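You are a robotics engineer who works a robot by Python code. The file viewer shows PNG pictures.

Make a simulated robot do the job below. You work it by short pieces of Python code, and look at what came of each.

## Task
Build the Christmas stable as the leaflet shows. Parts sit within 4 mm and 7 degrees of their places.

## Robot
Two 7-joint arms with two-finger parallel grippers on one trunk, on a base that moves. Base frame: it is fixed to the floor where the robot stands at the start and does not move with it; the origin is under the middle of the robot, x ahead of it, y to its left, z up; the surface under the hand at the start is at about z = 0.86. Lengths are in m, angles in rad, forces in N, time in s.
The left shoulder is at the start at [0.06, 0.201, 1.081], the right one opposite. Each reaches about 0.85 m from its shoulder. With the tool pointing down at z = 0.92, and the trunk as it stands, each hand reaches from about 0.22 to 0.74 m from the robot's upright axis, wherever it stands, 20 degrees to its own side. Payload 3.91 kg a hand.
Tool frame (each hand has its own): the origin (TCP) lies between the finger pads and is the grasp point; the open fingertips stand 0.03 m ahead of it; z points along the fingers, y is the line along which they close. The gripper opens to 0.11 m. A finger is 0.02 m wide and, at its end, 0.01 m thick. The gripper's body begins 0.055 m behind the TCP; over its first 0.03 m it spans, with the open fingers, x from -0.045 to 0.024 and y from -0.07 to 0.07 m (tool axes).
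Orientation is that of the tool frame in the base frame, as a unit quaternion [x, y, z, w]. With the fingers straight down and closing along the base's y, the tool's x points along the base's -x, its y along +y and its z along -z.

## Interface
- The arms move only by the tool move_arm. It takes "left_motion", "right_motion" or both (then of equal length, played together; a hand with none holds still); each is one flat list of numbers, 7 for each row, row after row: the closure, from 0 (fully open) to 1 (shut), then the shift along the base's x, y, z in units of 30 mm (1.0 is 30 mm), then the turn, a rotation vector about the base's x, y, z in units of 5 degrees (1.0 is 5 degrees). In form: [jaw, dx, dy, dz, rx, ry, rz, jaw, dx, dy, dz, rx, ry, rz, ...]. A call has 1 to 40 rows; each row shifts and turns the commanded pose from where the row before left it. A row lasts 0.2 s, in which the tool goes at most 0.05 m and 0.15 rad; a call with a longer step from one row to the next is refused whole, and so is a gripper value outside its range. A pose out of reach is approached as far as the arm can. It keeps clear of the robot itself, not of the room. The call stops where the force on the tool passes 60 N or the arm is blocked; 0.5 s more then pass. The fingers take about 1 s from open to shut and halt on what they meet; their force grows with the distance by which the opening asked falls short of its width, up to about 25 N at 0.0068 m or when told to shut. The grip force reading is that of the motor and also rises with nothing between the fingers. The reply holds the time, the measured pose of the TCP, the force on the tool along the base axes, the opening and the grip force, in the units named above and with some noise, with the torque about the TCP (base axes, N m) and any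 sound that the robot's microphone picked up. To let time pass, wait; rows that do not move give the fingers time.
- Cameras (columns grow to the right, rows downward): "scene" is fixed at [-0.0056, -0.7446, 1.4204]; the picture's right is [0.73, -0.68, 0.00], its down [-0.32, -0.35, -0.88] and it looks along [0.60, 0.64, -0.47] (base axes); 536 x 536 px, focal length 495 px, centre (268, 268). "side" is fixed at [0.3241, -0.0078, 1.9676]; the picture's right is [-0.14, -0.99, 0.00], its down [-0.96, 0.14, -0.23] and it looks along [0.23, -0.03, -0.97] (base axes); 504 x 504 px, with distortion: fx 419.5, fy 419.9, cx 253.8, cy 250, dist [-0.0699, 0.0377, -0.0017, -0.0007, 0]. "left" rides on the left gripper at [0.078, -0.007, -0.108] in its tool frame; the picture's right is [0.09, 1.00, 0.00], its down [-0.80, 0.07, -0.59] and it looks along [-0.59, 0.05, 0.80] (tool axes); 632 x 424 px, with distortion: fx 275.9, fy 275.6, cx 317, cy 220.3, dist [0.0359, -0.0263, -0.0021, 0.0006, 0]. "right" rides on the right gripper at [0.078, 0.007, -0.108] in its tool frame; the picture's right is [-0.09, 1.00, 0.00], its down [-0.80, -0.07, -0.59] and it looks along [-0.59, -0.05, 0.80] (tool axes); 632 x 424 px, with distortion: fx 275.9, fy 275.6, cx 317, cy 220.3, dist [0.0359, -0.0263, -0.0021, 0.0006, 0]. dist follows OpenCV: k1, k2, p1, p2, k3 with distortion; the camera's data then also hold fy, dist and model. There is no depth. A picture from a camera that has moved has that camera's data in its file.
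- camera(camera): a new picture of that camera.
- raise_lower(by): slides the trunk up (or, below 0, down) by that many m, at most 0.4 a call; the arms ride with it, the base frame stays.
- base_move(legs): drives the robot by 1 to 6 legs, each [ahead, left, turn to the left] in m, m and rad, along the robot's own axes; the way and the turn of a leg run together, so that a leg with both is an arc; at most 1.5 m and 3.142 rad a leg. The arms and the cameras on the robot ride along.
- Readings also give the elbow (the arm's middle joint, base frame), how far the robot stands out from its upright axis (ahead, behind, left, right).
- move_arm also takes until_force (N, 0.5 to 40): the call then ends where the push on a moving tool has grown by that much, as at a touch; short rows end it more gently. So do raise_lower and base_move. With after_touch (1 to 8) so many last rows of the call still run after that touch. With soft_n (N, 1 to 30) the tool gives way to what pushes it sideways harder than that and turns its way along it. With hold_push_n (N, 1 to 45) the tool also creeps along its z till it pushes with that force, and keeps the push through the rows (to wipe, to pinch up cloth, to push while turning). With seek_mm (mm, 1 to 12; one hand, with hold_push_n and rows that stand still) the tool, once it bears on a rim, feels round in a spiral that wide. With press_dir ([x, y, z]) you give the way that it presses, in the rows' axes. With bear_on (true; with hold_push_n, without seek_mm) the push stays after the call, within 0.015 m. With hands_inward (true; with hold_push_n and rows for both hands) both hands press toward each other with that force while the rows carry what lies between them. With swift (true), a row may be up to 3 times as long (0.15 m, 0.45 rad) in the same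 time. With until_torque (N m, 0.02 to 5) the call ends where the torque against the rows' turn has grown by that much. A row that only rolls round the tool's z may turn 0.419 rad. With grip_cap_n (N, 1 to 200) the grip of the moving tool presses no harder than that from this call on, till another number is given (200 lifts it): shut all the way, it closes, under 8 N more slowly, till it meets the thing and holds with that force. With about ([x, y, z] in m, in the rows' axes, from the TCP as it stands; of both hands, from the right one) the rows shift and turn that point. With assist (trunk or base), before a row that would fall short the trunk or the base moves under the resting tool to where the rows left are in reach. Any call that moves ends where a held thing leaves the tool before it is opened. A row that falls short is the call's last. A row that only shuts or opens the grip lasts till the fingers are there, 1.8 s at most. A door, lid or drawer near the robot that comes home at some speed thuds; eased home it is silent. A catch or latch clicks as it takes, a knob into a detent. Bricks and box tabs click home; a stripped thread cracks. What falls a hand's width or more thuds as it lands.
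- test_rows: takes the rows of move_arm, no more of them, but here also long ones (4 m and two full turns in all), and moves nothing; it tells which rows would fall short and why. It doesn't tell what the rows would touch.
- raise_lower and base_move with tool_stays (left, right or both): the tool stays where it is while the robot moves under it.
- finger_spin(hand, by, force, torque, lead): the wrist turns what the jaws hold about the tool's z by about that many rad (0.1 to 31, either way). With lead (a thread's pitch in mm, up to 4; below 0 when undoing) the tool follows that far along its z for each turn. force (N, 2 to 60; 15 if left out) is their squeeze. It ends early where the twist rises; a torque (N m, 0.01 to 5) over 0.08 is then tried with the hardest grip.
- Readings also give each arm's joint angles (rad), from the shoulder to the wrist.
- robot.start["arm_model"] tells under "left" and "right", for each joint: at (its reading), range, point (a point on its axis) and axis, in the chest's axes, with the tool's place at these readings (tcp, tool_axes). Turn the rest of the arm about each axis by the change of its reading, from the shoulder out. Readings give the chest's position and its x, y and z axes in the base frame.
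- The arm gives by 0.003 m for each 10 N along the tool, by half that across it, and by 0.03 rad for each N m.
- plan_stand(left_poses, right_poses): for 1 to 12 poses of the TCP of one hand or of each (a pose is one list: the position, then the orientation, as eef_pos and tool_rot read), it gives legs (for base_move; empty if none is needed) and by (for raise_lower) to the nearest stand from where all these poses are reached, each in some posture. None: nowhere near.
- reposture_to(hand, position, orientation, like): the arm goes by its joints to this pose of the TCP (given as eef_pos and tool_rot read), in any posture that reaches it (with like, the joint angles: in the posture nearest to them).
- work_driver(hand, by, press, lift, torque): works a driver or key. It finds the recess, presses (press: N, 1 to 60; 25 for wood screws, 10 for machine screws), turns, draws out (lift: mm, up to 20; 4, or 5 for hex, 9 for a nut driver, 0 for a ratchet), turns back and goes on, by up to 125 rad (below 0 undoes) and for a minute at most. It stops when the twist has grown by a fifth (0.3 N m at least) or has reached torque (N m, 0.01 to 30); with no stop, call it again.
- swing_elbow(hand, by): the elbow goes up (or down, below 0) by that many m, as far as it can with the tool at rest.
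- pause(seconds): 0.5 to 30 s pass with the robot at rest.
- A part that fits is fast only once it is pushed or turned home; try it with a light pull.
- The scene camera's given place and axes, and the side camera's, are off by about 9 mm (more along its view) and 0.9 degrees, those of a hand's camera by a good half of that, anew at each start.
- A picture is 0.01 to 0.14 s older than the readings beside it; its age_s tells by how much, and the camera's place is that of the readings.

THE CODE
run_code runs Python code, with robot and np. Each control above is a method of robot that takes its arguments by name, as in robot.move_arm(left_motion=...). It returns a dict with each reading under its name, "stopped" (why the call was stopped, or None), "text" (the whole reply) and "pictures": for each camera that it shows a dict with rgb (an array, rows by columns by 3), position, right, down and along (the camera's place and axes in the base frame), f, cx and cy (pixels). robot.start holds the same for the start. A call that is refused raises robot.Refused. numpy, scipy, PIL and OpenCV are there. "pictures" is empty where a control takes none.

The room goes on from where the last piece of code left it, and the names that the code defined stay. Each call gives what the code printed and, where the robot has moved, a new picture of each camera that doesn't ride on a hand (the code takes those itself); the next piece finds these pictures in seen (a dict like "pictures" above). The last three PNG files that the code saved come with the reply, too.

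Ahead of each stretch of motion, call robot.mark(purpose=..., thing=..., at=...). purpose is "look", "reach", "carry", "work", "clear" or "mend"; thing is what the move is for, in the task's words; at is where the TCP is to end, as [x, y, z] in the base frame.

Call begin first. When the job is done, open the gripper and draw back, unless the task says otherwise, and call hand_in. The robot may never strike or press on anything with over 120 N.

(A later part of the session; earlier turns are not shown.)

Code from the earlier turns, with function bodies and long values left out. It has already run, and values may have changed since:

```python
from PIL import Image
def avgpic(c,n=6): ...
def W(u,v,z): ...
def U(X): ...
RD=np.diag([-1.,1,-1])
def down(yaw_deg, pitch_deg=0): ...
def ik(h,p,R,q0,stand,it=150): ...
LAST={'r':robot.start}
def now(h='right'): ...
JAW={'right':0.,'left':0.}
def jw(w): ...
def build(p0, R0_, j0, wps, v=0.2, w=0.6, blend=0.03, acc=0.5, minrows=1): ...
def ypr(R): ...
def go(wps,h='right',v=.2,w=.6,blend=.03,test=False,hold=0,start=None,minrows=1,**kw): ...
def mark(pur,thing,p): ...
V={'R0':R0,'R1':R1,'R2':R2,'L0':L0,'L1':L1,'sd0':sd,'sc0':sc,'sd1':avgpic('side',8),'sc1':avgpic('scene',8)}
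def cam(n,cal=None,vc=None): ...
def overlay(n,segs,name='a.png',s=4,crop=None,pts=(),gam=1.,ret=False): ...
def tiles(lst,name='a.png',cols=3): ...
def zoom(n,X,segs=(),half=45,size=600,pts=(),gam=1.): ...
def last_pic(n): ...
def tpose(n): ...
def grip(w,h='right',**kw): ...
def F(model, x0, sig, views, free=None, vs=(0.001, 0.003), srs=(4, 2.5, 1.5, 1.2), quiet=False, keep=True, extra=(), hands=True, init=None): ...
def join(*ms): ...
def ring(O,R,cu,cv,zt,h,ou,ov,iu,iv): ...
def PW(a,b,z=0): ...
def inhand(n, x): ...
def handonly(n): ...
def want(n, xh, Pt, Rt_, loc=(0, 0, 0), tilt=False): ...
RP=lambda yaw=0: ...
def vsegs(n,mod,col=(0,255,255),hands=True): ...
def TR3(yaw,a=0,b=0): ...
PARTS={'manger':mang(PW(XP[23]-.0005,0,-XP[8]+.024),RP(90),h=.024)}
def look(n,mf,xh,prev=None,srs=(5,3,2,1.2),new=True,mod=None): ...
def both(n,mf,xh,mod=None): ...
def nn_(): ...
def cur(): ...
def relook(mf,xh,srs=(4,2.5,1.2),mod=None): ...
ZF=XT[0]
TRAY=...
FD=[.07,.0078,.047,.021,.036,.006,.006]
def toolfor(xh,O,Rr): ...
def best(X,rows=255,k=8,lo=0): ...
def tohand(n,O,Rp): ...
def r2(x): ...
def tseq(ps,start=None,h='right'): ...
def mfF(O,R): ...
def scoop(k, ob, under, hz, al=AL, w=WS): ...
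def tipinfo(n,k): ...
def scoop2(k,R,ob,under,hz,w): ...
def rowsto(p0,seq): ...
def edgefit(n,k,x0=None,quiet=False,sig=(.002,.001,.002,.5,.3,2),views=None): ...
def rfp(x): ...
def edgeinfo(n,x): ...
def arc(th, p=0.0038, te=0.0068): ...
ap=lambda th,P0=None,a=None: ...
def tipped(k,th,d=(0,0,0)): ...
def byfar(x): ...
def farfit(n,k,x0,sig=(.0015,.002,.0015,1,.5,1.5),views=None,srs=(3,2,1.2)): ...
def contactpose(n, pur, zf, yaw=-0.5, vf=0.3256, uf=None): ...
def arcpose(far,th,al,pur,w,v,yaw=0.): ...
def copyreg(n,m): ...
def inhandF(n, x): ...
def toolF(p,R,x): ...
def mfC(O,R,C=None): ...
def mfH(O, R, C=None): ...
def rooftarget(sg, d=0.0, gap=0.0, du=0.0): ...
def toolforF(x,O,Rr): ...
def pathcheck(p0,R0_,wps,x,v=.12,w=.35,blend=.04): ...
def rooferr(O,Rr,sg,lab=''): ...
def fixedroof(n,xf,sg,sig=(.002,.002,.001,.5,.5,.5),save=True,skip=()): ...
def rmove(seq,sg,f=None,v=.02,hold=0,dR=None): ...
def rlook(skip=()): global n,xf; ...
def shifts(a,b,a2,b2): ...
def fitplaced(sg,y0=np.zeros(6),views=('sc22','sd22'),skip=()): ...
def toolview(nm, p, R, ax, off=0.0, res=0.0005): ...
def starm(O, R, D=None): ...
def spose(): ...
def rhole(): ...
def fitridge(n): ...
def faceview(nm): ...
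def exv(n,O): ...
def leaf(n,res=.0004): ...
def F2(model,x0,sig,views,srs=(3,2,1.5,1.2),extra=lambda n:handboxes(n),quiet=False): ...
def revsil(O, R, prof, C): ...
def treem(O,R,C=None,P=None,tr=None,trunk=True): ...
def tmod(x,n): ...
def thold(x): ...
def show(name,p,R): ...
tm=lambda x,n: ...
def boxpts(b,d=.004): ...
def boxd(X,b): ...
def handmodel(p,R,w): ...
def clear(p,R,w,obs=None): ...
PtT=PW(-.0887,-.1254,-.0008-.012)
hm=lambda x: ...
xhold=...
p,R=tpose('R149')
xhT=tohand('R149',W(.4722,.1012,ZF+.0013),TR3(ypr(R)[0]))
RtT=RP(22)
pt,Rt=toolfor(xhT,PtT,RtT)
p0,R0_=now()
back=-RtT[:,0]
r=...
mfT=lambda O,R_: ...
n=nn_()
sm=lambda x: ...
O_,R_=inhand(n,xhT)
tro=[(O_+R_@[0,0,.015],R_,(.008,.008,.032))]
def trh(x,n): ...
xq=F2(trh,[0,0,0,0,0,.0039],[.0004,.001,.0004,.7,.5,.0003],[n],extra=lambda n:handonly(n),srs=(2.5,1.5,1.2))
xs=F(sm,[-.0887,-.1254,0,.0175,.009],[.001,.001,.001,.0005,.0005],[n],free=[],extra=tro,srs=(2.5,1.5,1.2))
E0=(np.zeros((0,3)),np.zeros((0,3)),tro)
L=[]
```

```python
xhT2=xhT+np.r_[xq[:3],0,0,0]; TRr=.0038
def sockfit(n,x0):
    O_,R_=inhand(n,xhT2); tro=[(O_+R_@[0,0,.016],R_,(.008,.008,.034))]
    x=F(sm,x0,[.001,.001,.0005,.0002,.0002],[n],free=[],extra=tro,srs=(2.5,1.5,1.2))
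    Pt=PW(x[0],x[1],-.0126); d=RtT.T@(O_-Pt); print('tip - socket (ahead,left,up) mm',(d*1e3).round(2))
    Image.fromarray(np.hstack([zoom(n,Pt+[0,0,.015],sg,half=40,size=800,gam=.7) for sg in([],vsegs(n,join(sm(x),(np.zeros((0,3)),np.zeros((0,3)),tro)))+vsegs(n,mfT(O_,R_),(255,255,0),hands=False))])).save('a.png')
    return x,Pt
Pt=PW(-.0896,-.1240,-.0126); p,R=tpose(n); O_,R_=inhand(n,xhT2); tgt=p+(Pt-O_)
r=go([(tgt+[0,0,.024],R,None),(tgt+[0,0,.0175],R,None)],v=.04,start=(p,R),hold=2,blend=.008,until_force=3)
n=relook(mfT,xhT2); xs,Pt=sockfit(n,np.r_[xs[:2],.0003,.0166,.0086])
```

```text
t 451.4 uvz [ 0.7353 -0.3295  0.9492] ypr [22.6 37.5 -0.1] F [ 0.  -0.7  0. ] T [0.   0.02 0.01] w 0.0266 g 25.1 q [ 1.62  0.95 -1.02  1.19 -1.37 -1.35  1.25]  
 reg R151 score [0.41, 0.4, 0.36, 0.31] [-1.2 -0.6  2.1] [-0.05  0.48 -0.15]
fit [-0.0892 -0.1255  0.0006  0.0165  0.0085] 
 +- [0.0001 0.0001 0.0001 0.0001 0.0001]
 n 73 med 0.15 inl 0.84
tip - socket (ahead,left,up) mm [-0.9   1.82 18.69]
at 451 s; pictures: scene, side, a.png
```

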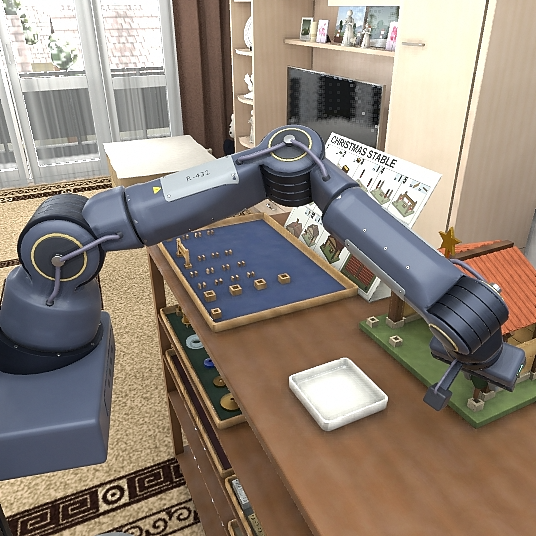

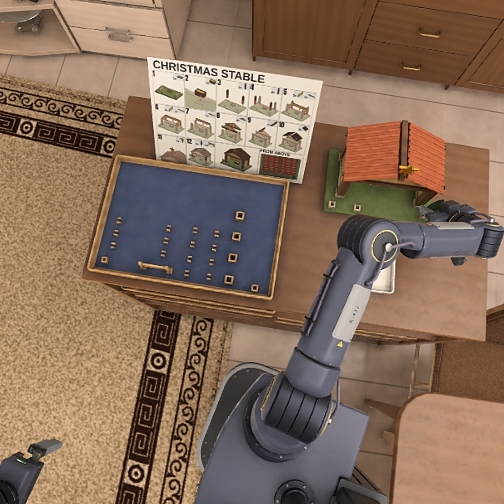

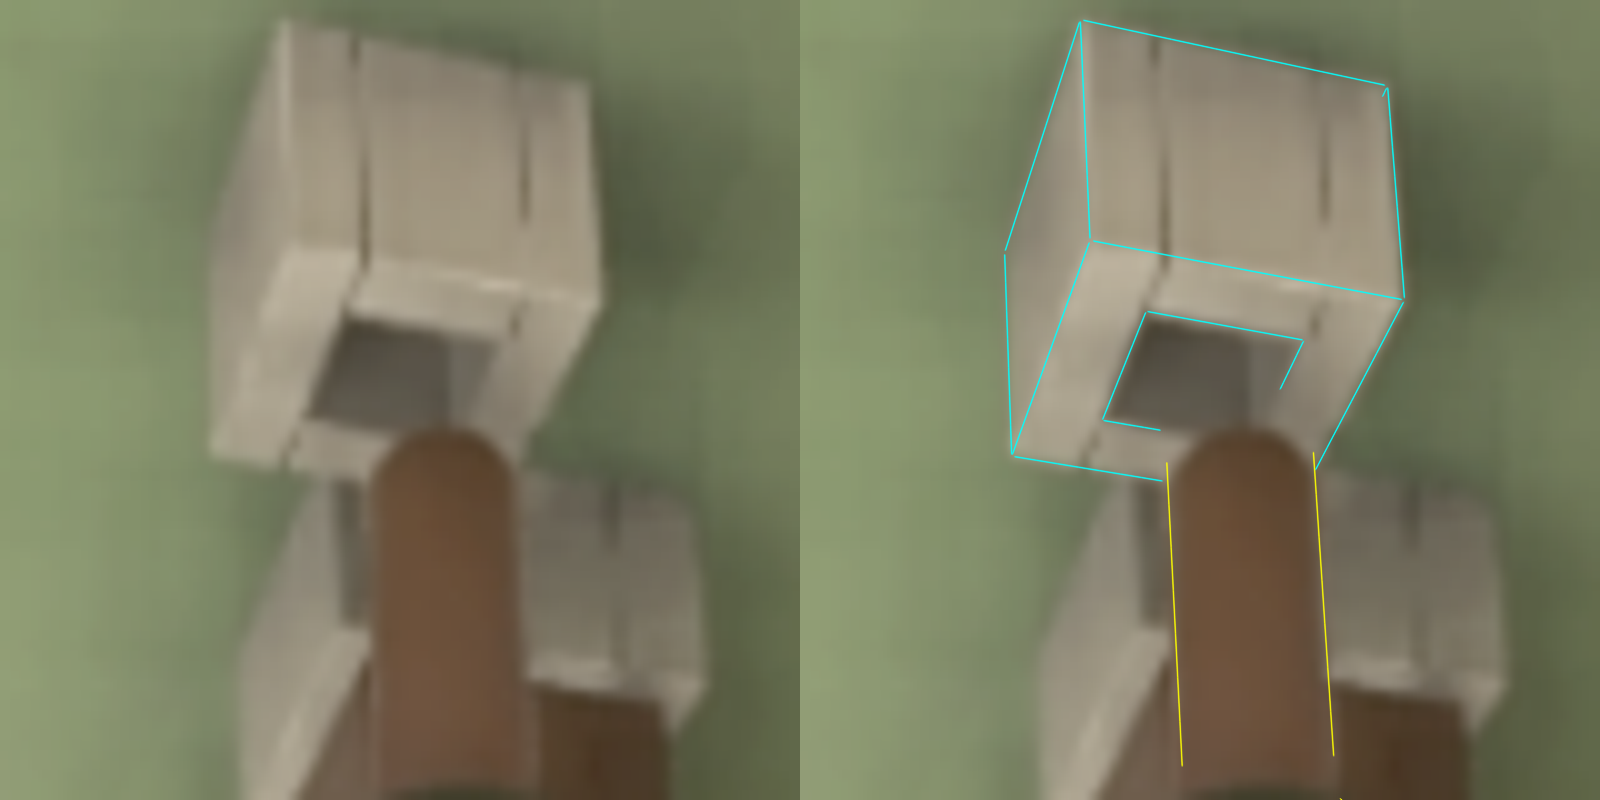

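```python
p,R=tpose(n); O_,R_=inhand(n,xhT2); tgt=p+(Pt-O_)
r=go([(tgt+[0,0,.016],R,None),(tgt+[0,0,.006],R,None)],v=.007,start=(p,R),blend=.0008,until_force=1.6)
n=relook(mfT,xhT2); xs,Pt=sockfit(n,np.r_[xs[:2],.0003,.0166,.0086])
```

```text
t 453.9 uvz [ 0.7386 -0.3315  0.9429] ypr [22.6 37.5 -0.1] F [-0.1 -0.1 -0.2] T [-0.03 -0.01  0.02] w 0.0266 g 24.6 q [ 1.62  0.98 -1.04  1.17 -1.35 -1.35  1.26] STOP stopped in row 10 (right hand): the force on the tool changed by as much as 
 reg R152 score [0.4, 0.36, 0.32, 0.31] [-2.7 -1.3  1.7] [-0.04  0.57 -0.12]
fit [-0.0893 -0.1257  0.001   0.0164  0.0087] 
 +- [0.0001 0.0001 0.0001 0.0001 0.0001]
 n 75 med 0.23 inl 0.73
tip - socket (ahead,left,up) mm [-0.23 -1.19 11.97]
at 454 s; pictures: scene, side, a.png
```

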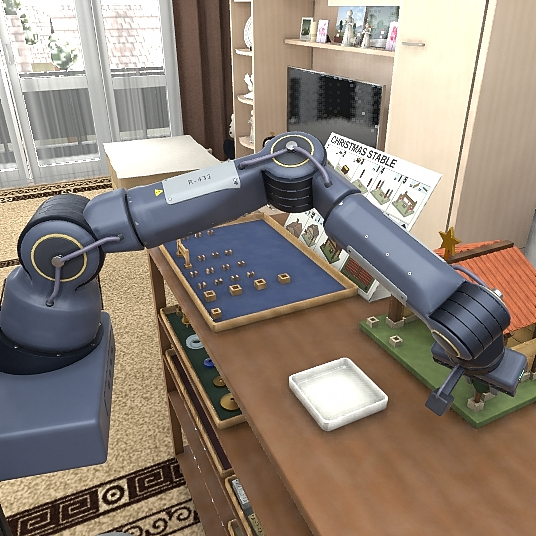

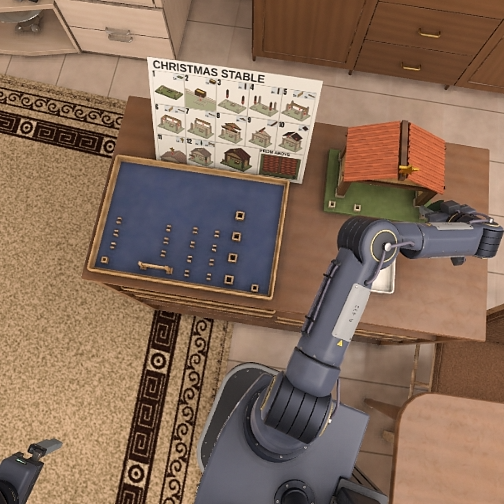

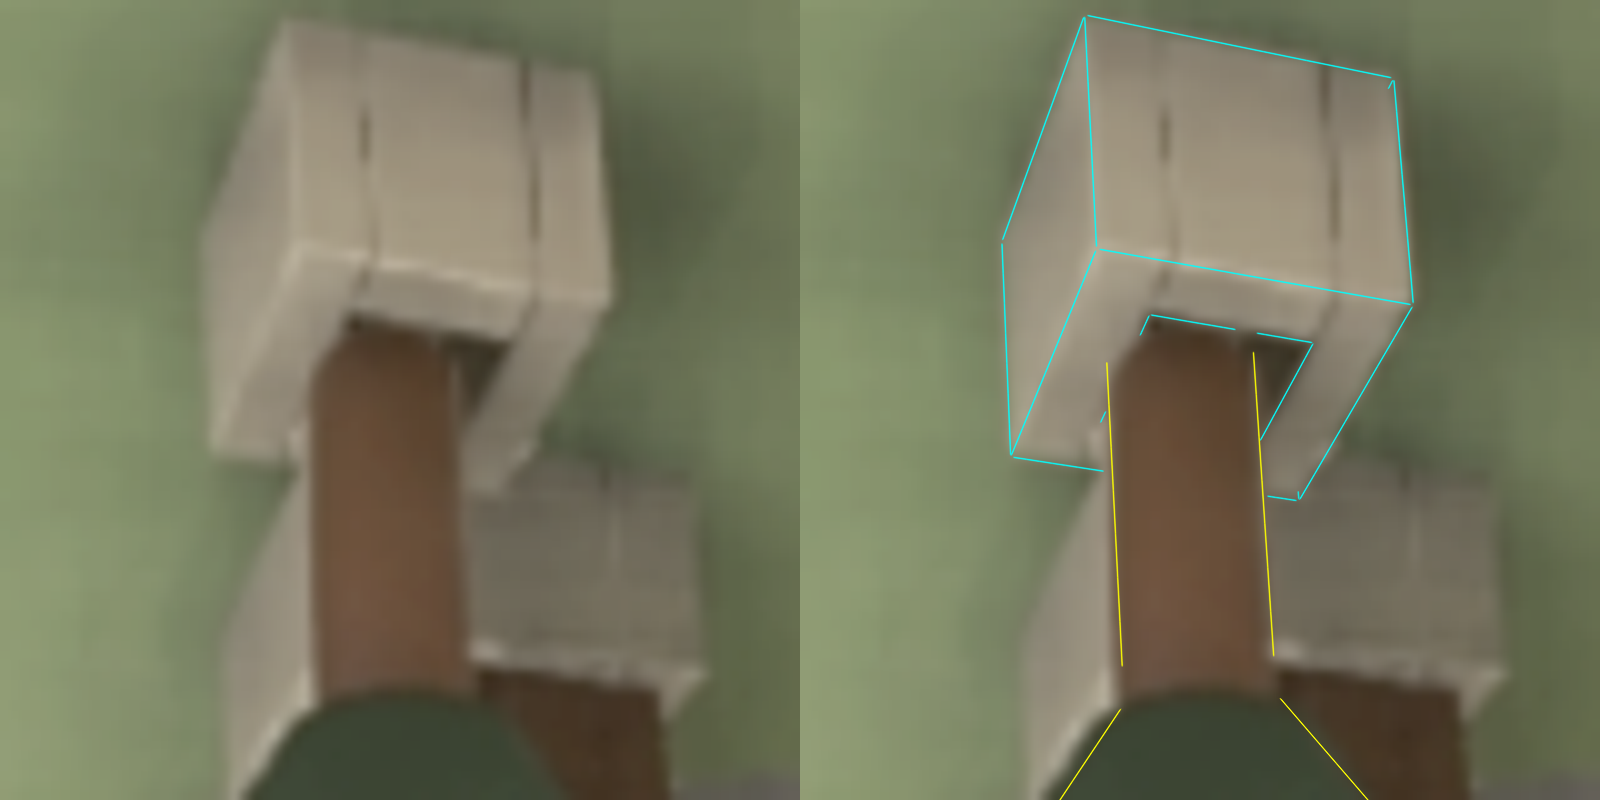

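```python
p,R=tpose(n); d=RtT@np.array([.0001,.0008,0])
r=go([(p+d+[0,0,-.0002],R,None),(p+d+[0,0,-.007],R,None)],v=.006,start=(p,R),blend=.0003,until_force=2.5)
n=relook(mfT,xhT2); xs,Pt=sockfit(n,np.r_[xs[:2],.0005,.0166,.0086])
```

```text
t 455.2 uvz [ 0.7374 -0.3323  0.9415] ypr [22.6 37.5 -0.1] F [0.1 0.3 0.9] T [ 0.01 -0.01  0.01] w 0.0266 g 24.6 q [ 1.62  0.98 -1.03  1.17 -1.35 -1.35  1.26] STOP stopped in row 4 (right hand): the force on the tool changed by as much as  
 reg R153 score [0.4, 0.4, 0.33, 0.32] [-1.6  0.1  2.9] [-0.02  0.57 -0.14]
fit [-0.0892 -0.1257  0.001   0.0164  0.0087] 
 +- [0.0001 0.0001 0.0001 0.0001 0.0001]
 n 72 med 0.23 inl 0.78
tip - socket (ahead,left,up) mm [-0.18 -0.58 11.89]
at 455 s; pictures: scene, side, a.png
```

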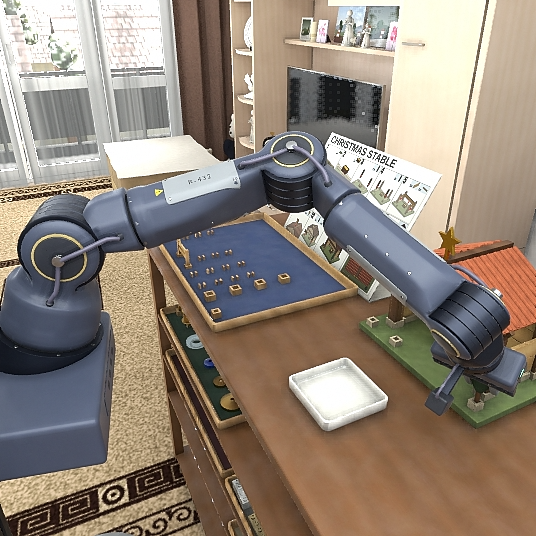

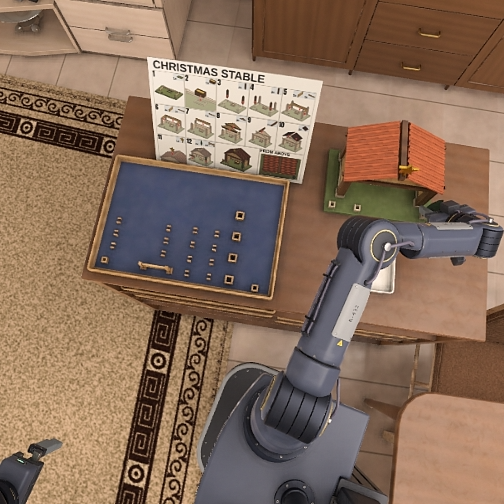

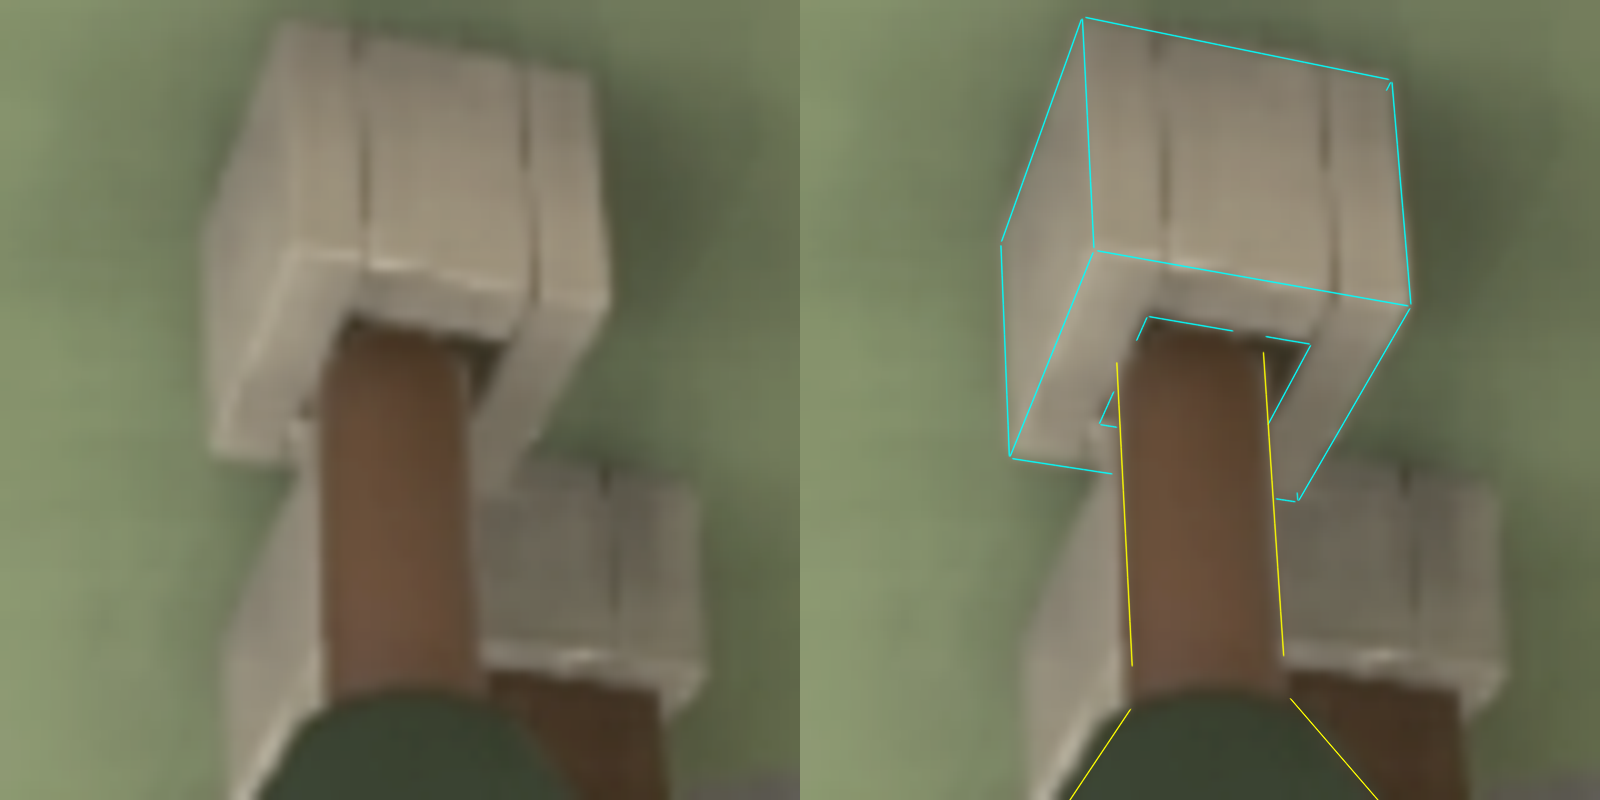

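```python
r=robot.pause(seconds=1.0); LAST['r']=r
print(RtT.T@np.array(r['right_mean force']), RtT.T@np.array(r['right_wrist_torque']))
print(r['text'])
V['sc26']=avgpic('scene',12); copyreg('sc26','scS')
O_,R_=inhand(n,xhT2)
tiles([zoom('sc26',O_+[0,0,.005],sg,half=20,size=800,gam=.7) for sg in([],vsegs('sc26',sm(xs))+vsegs('sc26',treem(O_,R_,cam('sc26')['position']),(255,255,0)))],cols=2)
```

```text
[ 0.191   0.0014 -0.48  ] [-0.0109 -0.009   0.01  ]
time: 456.2
left_eef_pos: [0.1614, 0.3883, 1.2032]
left_tool_rot: [-0.5, 0.866, 0.001, 0.001]
left_wrist_force: [-0.2, -0.1, -0.4]
left_mean force: [-0.07, -0.16, 0.14]
left_wrist_torque: [0.02, 0.0, 0.02]
left_gripper_width: 0.11
left_grip_force: 0.0
left_joint angles: [-0.531, 0.422, -0.031, 1.461, -0.293, 1.436, 0.567]
left_elbow: [-0.118, 0.2511, 1.4509]
right_eef_pos: [0.605, -0.5355, 0.9403]
right_tool_rot: [-0.043, 0.946, 0.015, 0.322]
right_wrist_force: [0.2, -0.1, 0.3]
right_mean force: [0.19, 0.02, -0.48]
right_wrist_torque: [-0.01, -0.01, 0.01]
right_gripper_width: 0.0266
right_grip_force: 25.3
right_joint angles: [1.62, 0.977, -1.035, 1.176, -1.349, -1.353, 1.258]
right_elbow: [0.4818, -0.2518, 1.2167]
trunk travel left (down, up): [-0.579, 0.011]
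robot x, y, heading: [0.0007, -0.0219, 1.045]
stands out: [0.489, 0.288, 0.307, 0.81]
chest position: [0.0046, -0.0307, 1.1356]
chest axes: [[0.4996, 0.8662, 0.0024], [-0.8662, 0.4996, 0.0041], [0.0024, -0.0041, 1.0]]
at 456 s; pictures: scene, side, a.png
```

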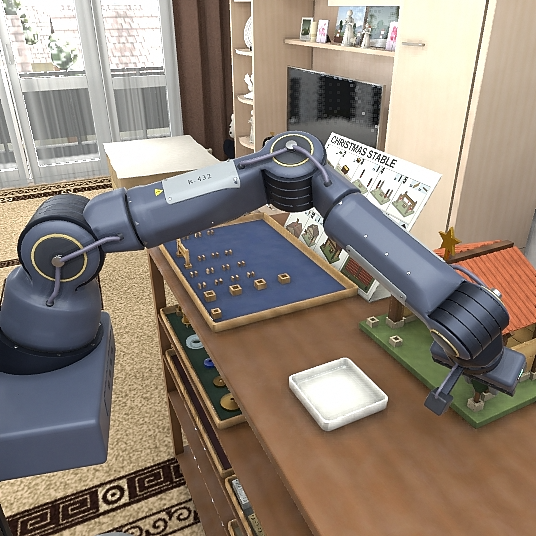

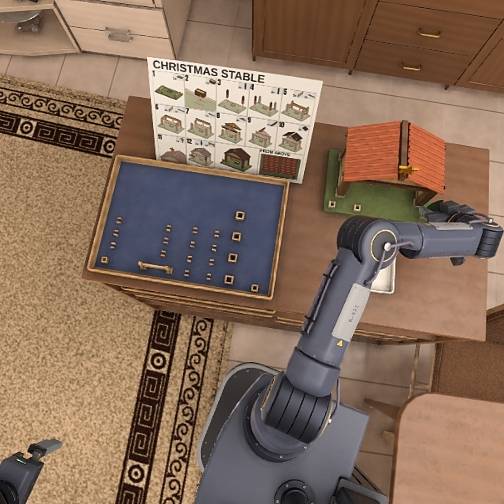

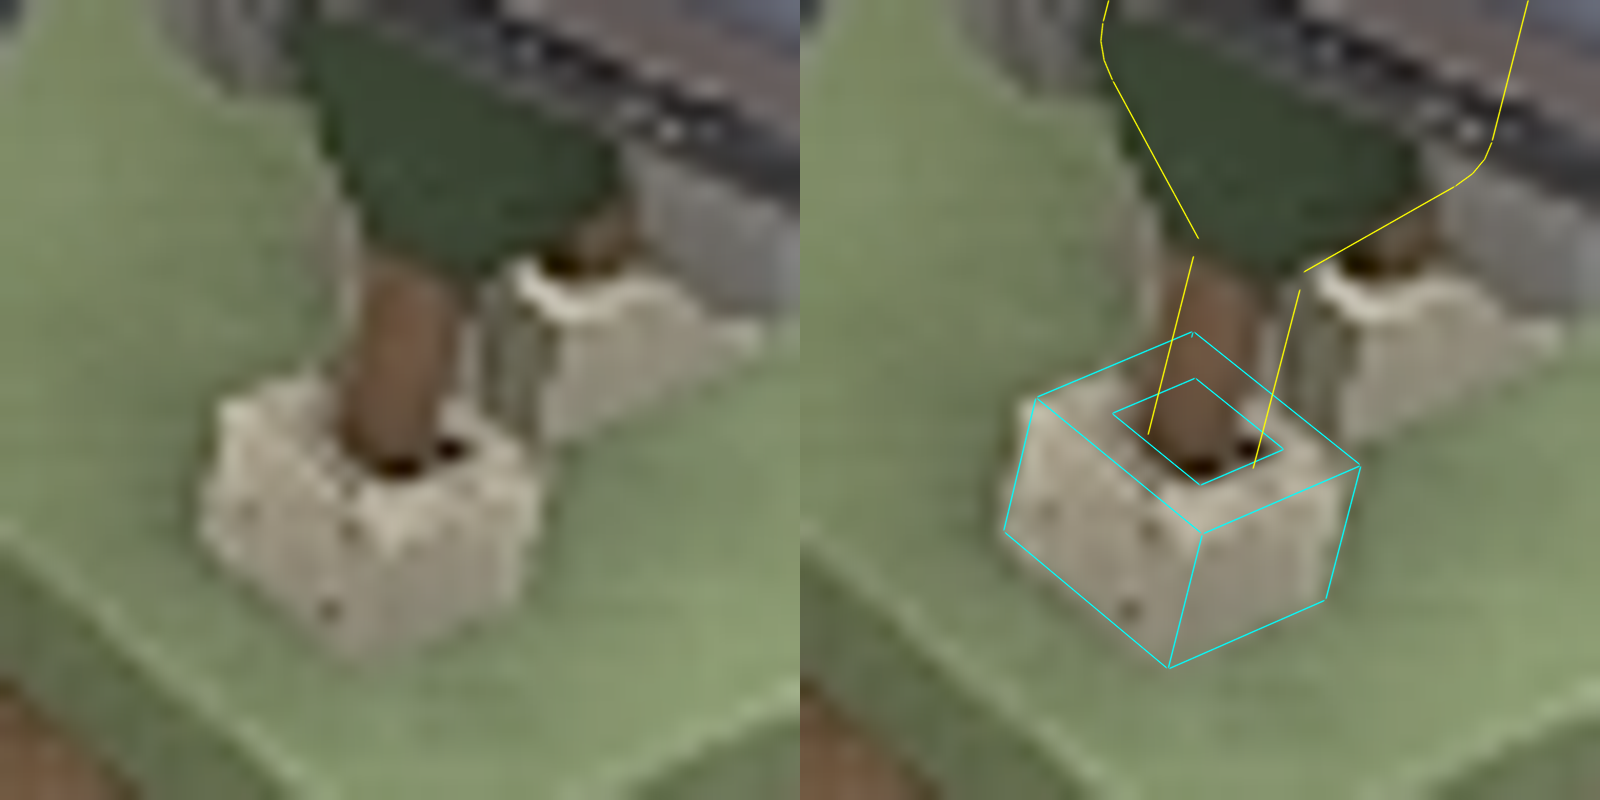

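```python
n=relook(mfT,xhT2); xs,Pt=sockfit(n,np.r_[xs[:2],.0005,.0166,.0086])
p,R=tpose(n); O_,R_=inhand(n,xhT2); e=RtT.T@(Pt-O_); d=RtT@np.array([e[0],e[1],0]); print(e*1e3)
r=go([(p+d,R,None),(p+d+[0,0,-.007],R,None)],v=.005,start=(p,R),blend=.0002,until_force=3)
print(r['text'][-600:])
n=relook(mfT,xhT2); xs,Pt=sockfit(n,np.r_[xs[:2],.0005,.0166,.0086])
```

```text
reg R154 score [0.39, 0.39, 0.35, 0.32] [-0.6 -0.5  2. ] [-0.13  0.59 -0.22]
fit [-0.0892 -0.1255  0.0011  0.0163  0.0087] 
 +- [0.0001 0.0001 0.0001 0.0001 0.0001]
 n 71 med 0.25 inl 0.77
tip - socket (ahead,left,up) mm [-0.45 -0.02 12.22]
[  0.4521   0.0216 -12.2218]
t 457.8 uvz [ 0.7388 -0.3297  0.9409] ypr [22.6 37.6 -0.2] F [ 1.6  0.5 -0.3] T [ 0.   -0.07  0.05] w 0.0266 g 24.3 q [ 1.62  0.98 -1.03  1.18 -1.35 -1.35  1.26] STOP stopped in row 5 (right hand): the force on the tool changed by as much as  
ht_joint angles: [1.618, 0.979, -1.033, 1.176, -1.346, -1.347, 1.257]
right_elbow: [0.4818, -0.2469, 1.2163]
right joints allow a turn about the tool's z of: [1.745, -4.363]
trunk travel left (down, up): [-0.579, 0.011]
robot x, y, heading: [0.0007, -0.0219, 1.045]
stands out: [0.489, 0.288, 0.307, 0.812]
chest position: [0.0048, -0.0307, 1.1355]
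chest axes: [[0.4996, 0.8662, 0.0023], [-0.8662, 0.4996, 0.0043], [0.0026, -0.0042, 1.0]]
stopped in row 5 (right hand): the force on the tool changed by as much as was asked; the commanded pose now lies on the row's line, as far along as the tool got
 reg R155 score [0.39, 0.36, 0.31, 0.31] [-1.9 -1.   1.9] [-0.09  0.6  -0.13]
fit [-0.0893 -0.1256  0.001   0.0164  0.0087] 
 +- [0.0001 0.0001 0.0001 0.0001 0.0001]
 n 75 med 0.21 inl 0.69
tip - socket (ahead,left,up) mm [ 1.5   0.24 10.22]
at 458 s; pictures: scene, side, a.png
```

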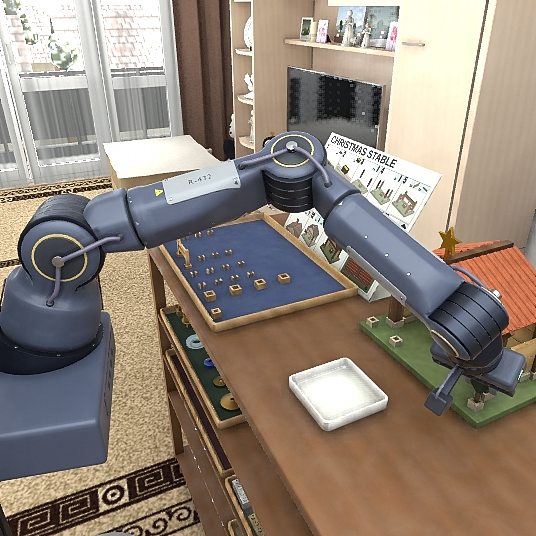

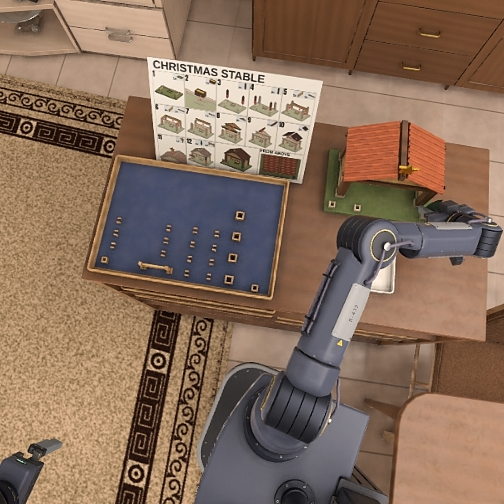

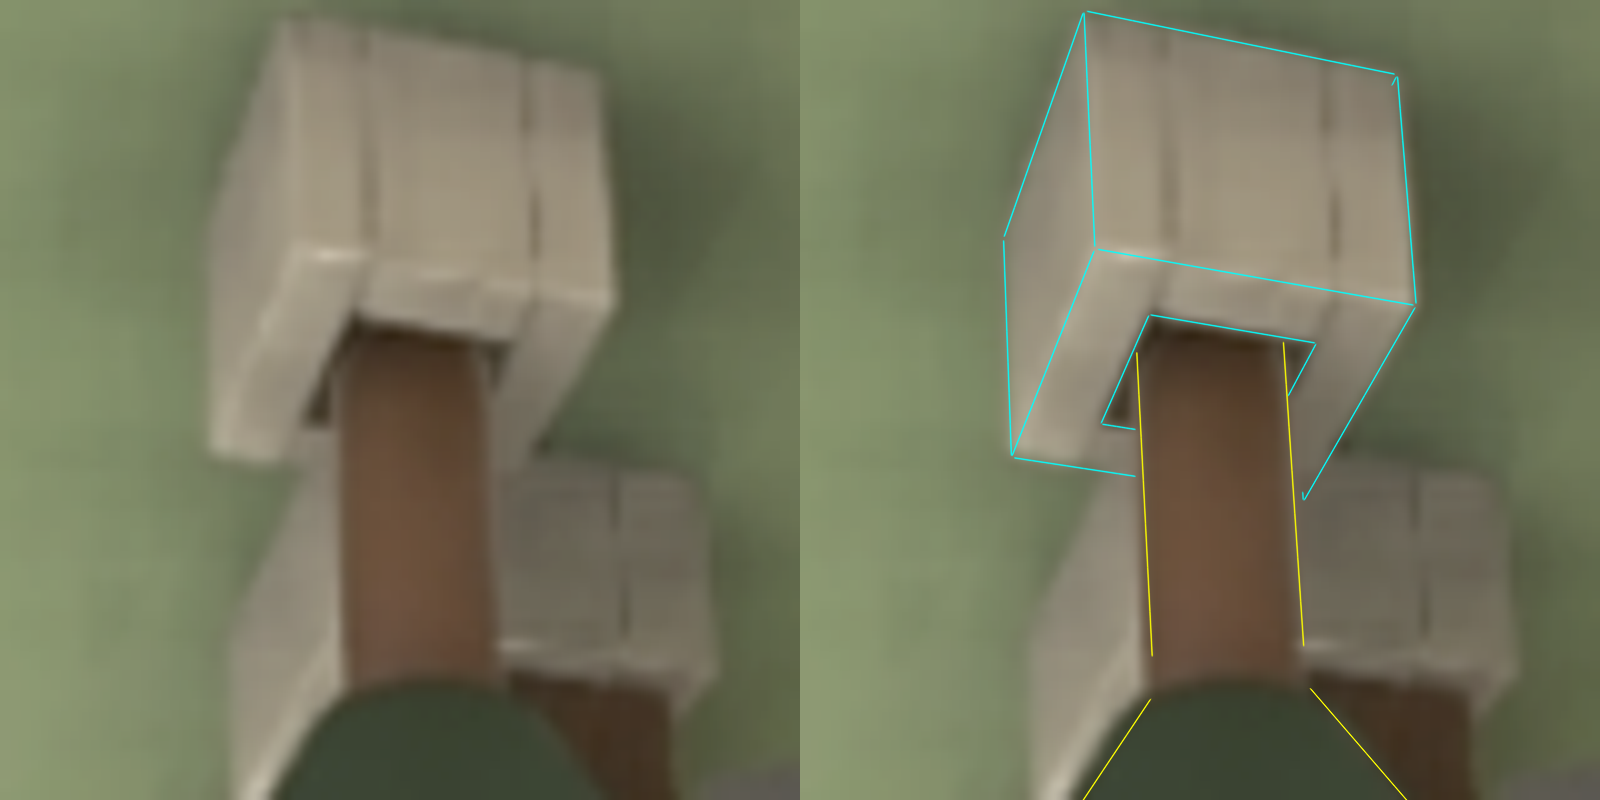

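```python
p,R=tpose(n); d=RtT@np.array([.0006,-.0001,0])
r=go([(p+d+[0,0,-.001],R,None),(p+d+[0,0,-.0135],R,None)],v=.008,start=(p,R),blend=.0003,until_force=3.5)
n=relook(mfT,xhT2); xs,Pt=sockfit(n,np.r_[xs[:2],.0005,.0166,.0086])
```

```text
t 460.5 uvz [ 0.7385 -0.3306  0.9283] ypr [22.5 37.6  0.1] F [0.2 2.3 1.5] T [ 0.04 -0.02 -0.02] w 0.0266 g 24.3 q [ 1.62  1.   -1.02  1.17 -1.33 -1.34  1.25]  
 reg R156 score [0.37, 0.34, 0.33, 0.32] [-1.9 -0.7  1.9] [-0.02  0.36 -0.12]
fit [-0.0896 -0.126   0.001   0.0163  0.0088] 
 +- [0.0001 0.0001 0.0001 0.0001 0.0001]
 n 73 med 0.25 inl 0.84
tip - socket (ahead,left,up) mm [ 1.74  0.15 -2.38]
at 460 s; pictures: scene, side, a.png
```

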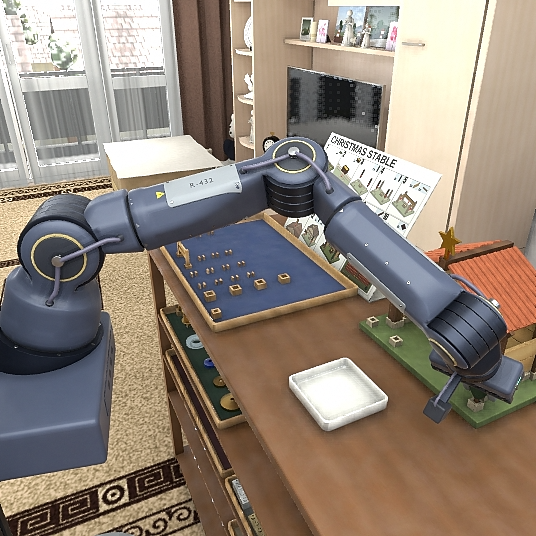

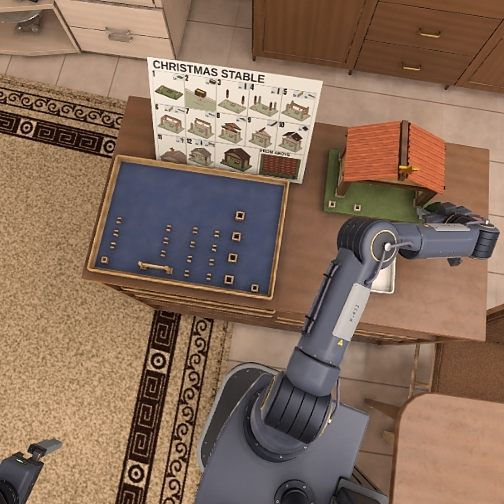

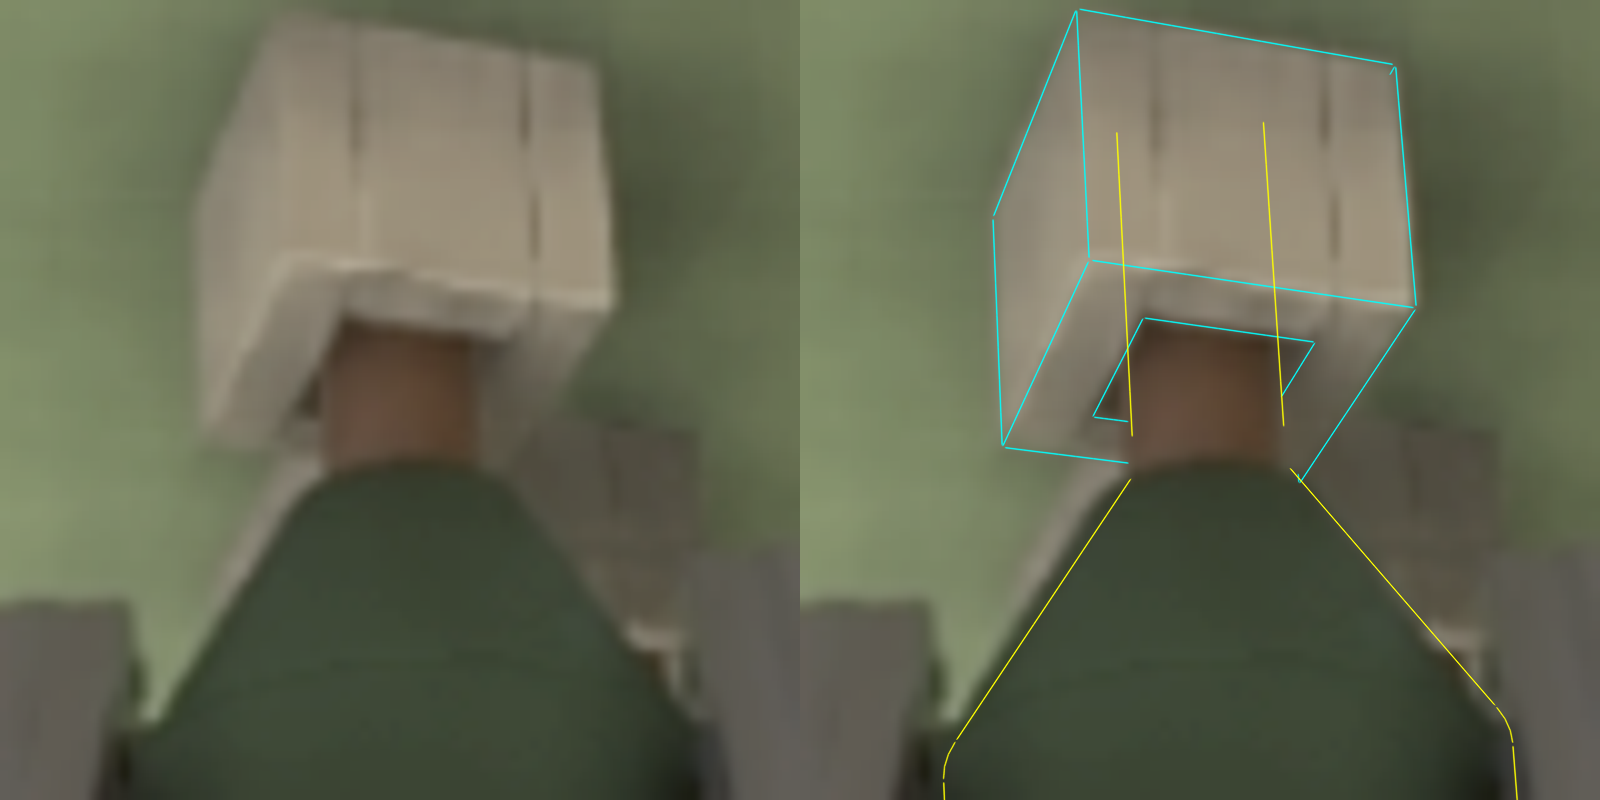

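```python
p0,R0_=now(); pb=p0-.075*R0_[:,2]; mark('clear','tree',pb); r=grip(.042)
n=nn_(); last_pic(n); copyreg(n,'R156'); overlay(n,[],s=3,gam=.7)
c=np.mean([b[0] for b in TRAY['fence'][2][:2]],0); print([ (U(b[0]),b[2],ypr(b[1]@RD).round(2)) for b in TRAY['fence'][2]][:8]); print(FD)
RF=down(0,35); PF0=W(.4852,.3706,ZF+.0013); PGF=PF0+W(-.010,0,.049); PpF=PGF-.045*RF[:,2]
wps=[(pb,R0_,None),(W(.66,-.16,1.04),down(25,30),jw(.06)),(W(.62,.10,1.04),down(25,25),jw(.085)),(W(.47,.35,1.01),down(3,34),jw(.1)),(PpF,RF,None)]
go(wps,v=.22,w=.6,blend=.06,test=True)
print(tseq([(w[0],w[1]) for w in wps]+[(PGF,RF),(PGF+[0,0,.06],RF),(W(.62,.10,1.0),down(15,30)),(W(.69,-.1,.97),RF),(W(.723,-.1085,.926),RF)]))
```

```text
t 461.4 uvz [ 0.7382 -0.3303  0.9281] ypr [22.4 37.6  0.2] F [-0.2  0.8  0.7] T [ 0.01 -0.02  0.02] w 0.0415 g 0.1 q [ 1.62  1.   -1.02  1.17 -1.33 -1.34  1.25]  
[(array([0.485 , 0.3356, 0.8872]), (0.0078, 0.0078, 0.047), array([89.7, -0. ,  0. ])), (array([0.4854, 0.4056, 0.8872]), (0.0078, 0.0078, 0.047), array([89.7, -0. ,  0. ])), (array([0.4852, 0.3706, 0.8847]), (0.062200000000000005, 0.006, 0.006), array([89.7, -0. ,  0. ])), (array([0.4852, 0.3706, 0.8997]), (0.062200000000000005, 0.006, 0.006), array([89.7, -0. ,  0. ])), (array([0.4852, 0.3356, 0.8672]), (0.016, 0.016, 0.007), array([ 0., -0.,  0.])), (array([0.4852, 0.4056, 0.8672]), (0.016, 0.016, 0.007), array([ 0., -0.,  0.]))]
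[0.07, 0.0078, 0.047, 0.021, 0.036, 0.006, 0.006]
23 right hand would fall short: row 20, 21, 22, 23 (row 20: joint 7 at its end (1 is at the shoulder); short by 0.038 m and 0.052 rad; another posture of the arm reaches the last pose; with assist the robot looks for a place from which the rows are in reach)
right hand would fall short: row 4, 5, 6, 7, 8 (row 4: joint 7 at its end (1 is at the shoulder); short by 0.051 m and 0.07 rad; another posture of the arm reaches the last pose; with assist the robot looks for a place from which the rows are in reach)
at 461 s; pictures: scene, side, a.png
```

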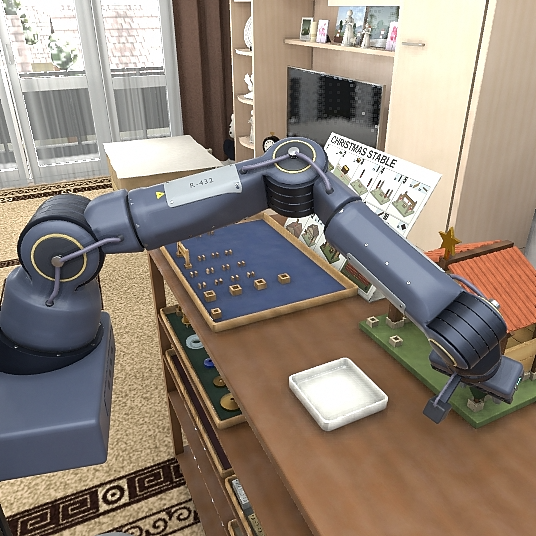

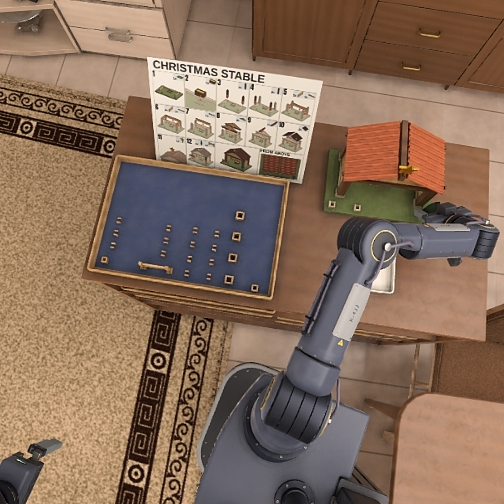

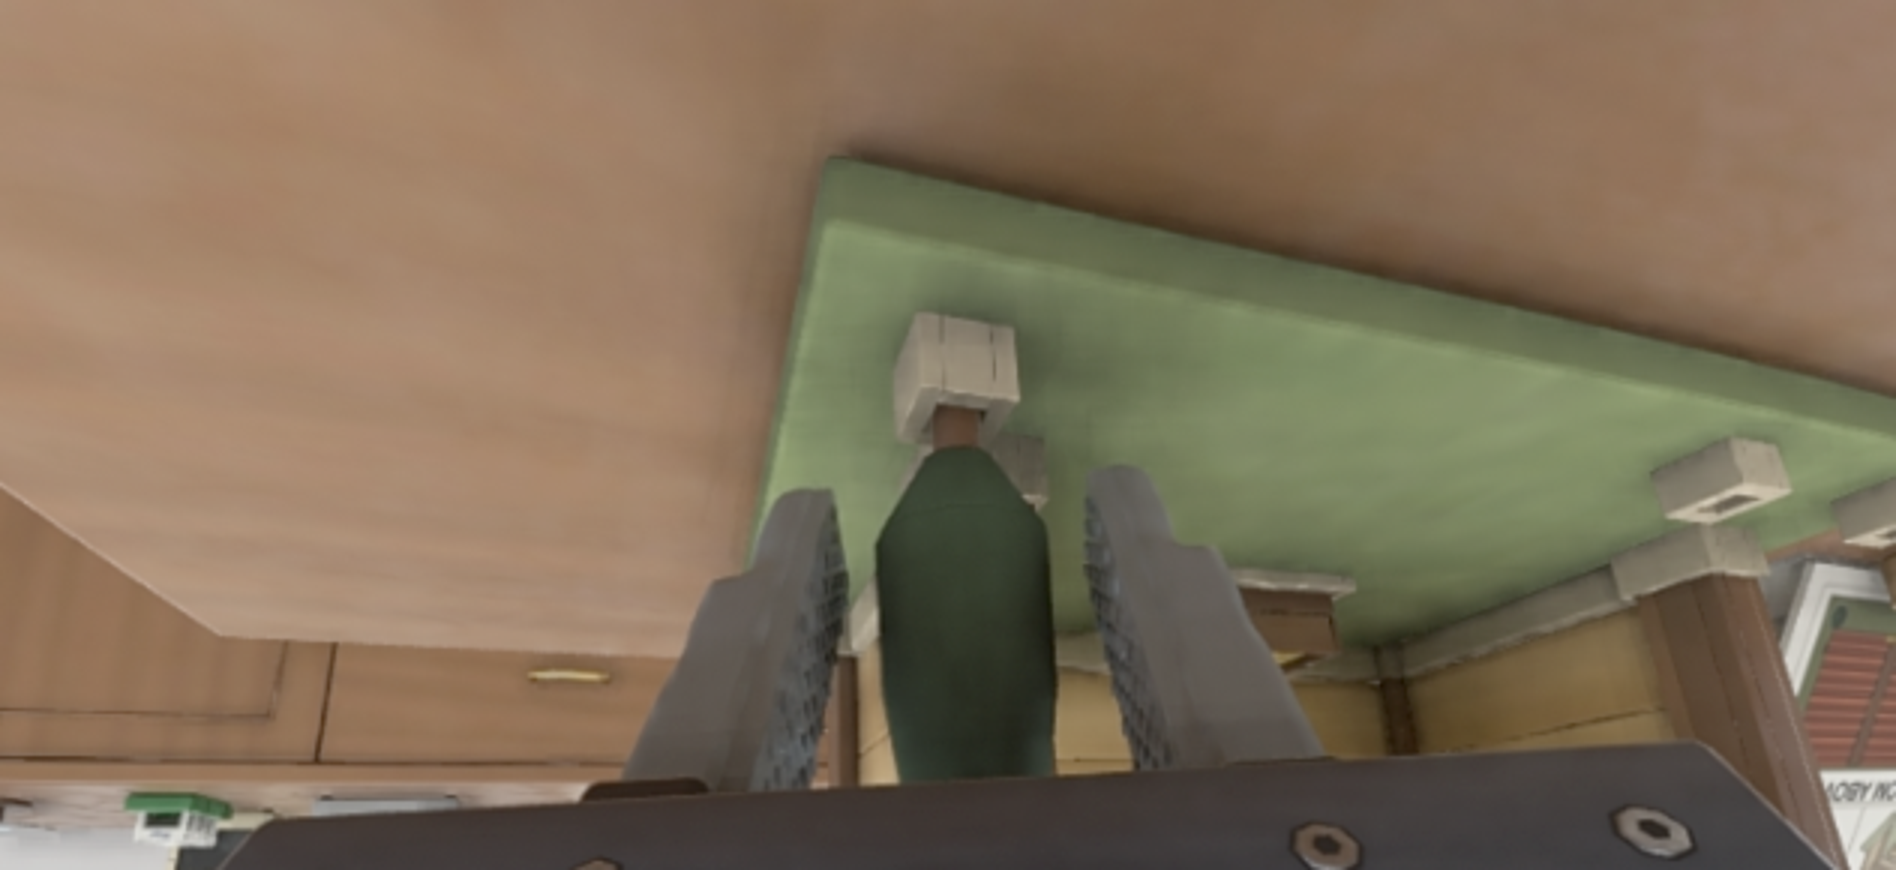

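```python
def track(traj,q,st):
    out=[]
    for p,R in traj:
        q,e,el=ik('right',p,R,q,st); out.append(np.r_[q,e])
    return np.array(out)
q0=np.array(LAST['r']['right_joint angles']); st=(0.0048,-0.0307,1.045,1.131)
CAND={}
for nm,(o1,o2) in dict(a=((15,38),(5,36)),b=((10,45),(0,45)),c=((5,50),(-10,50)),d=((0,55),(-15,55)),e=((-10,45),(-25,42))).items():
    w_=[(pb,R0_,None),(W(.66,-.16,1.02),down(*o1),jw(.06)),(W(.63,.10,1.02),down(*o2),jw(.085)),(W(.48,.34,1.0),down(o2[0]/3,(35*2+o2[1])/3),jw(.1)),(PpF,RF,None)]
    CAND[nm]=w_; print(nm,end=' '); go(w_,v=.22,w=.6,blend=.06,test=True)
    rows,traj=build(p0,R0_,JAW['right'],w_,.22,.6,.06); Q=track(traj,q0,st); print('   max step',np.abs(np.diff(Q[:,:7],axis=0)).max(0).round(2),'end',Q[-1].round(2),'min|q6|',np.abs(Q[:,5]).min().round(2))
```

```text
a 23 right hand would fall short: row 19, 20, 21, 22, 23 (row 19: joint 7 at its end (1 is at the shoulder); short by 0.016 m and 0.0 rad; another posture of the arm reaches the last pose; with assist the robot looks for a place from which the rows are in reach)
   max step [0.25 0.54 0.34 0.16 0.26 0.56 0.32] end [-0.69  2.04 -2.02  1.82 -1.59 -1.22  2.98  0.16] min|q6| 0.16
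b 23 every row is in reach
   max step [0.25 0.1  0.08 0.18 0.17 0.17 0.06] end [-0.67  1.09 -1.08  1.82 -0.1   0.43  1.45  0.  ] min|q6| 0.03
c 23 every row is in reach
   max step [0.27 0.13 0.09 0.2  0.22 0.16 0.08] end [-0.73  1.19 -1.2   1.82  0.24  0.44  1.16  0.  ] min|q6| 0.03
d 23 every row is in reach
   max step [0.26 0.16 0.08 0.22 0.25 0.15 0.11] end [-0.77  1.31 -1.33  1.82  0.59  0.5   0.88  0.  ] min|q6| 0.05
e 23 every row is in reach
   max step [0.28 0.1  0.1  0.21 0.16 0.2  0.08] end [-0.63  1.03 -1.    1.82 -0.32  0.45  1.63  0.  ] min|q6| 0.07
at 461 s; pictures: scene, side
```

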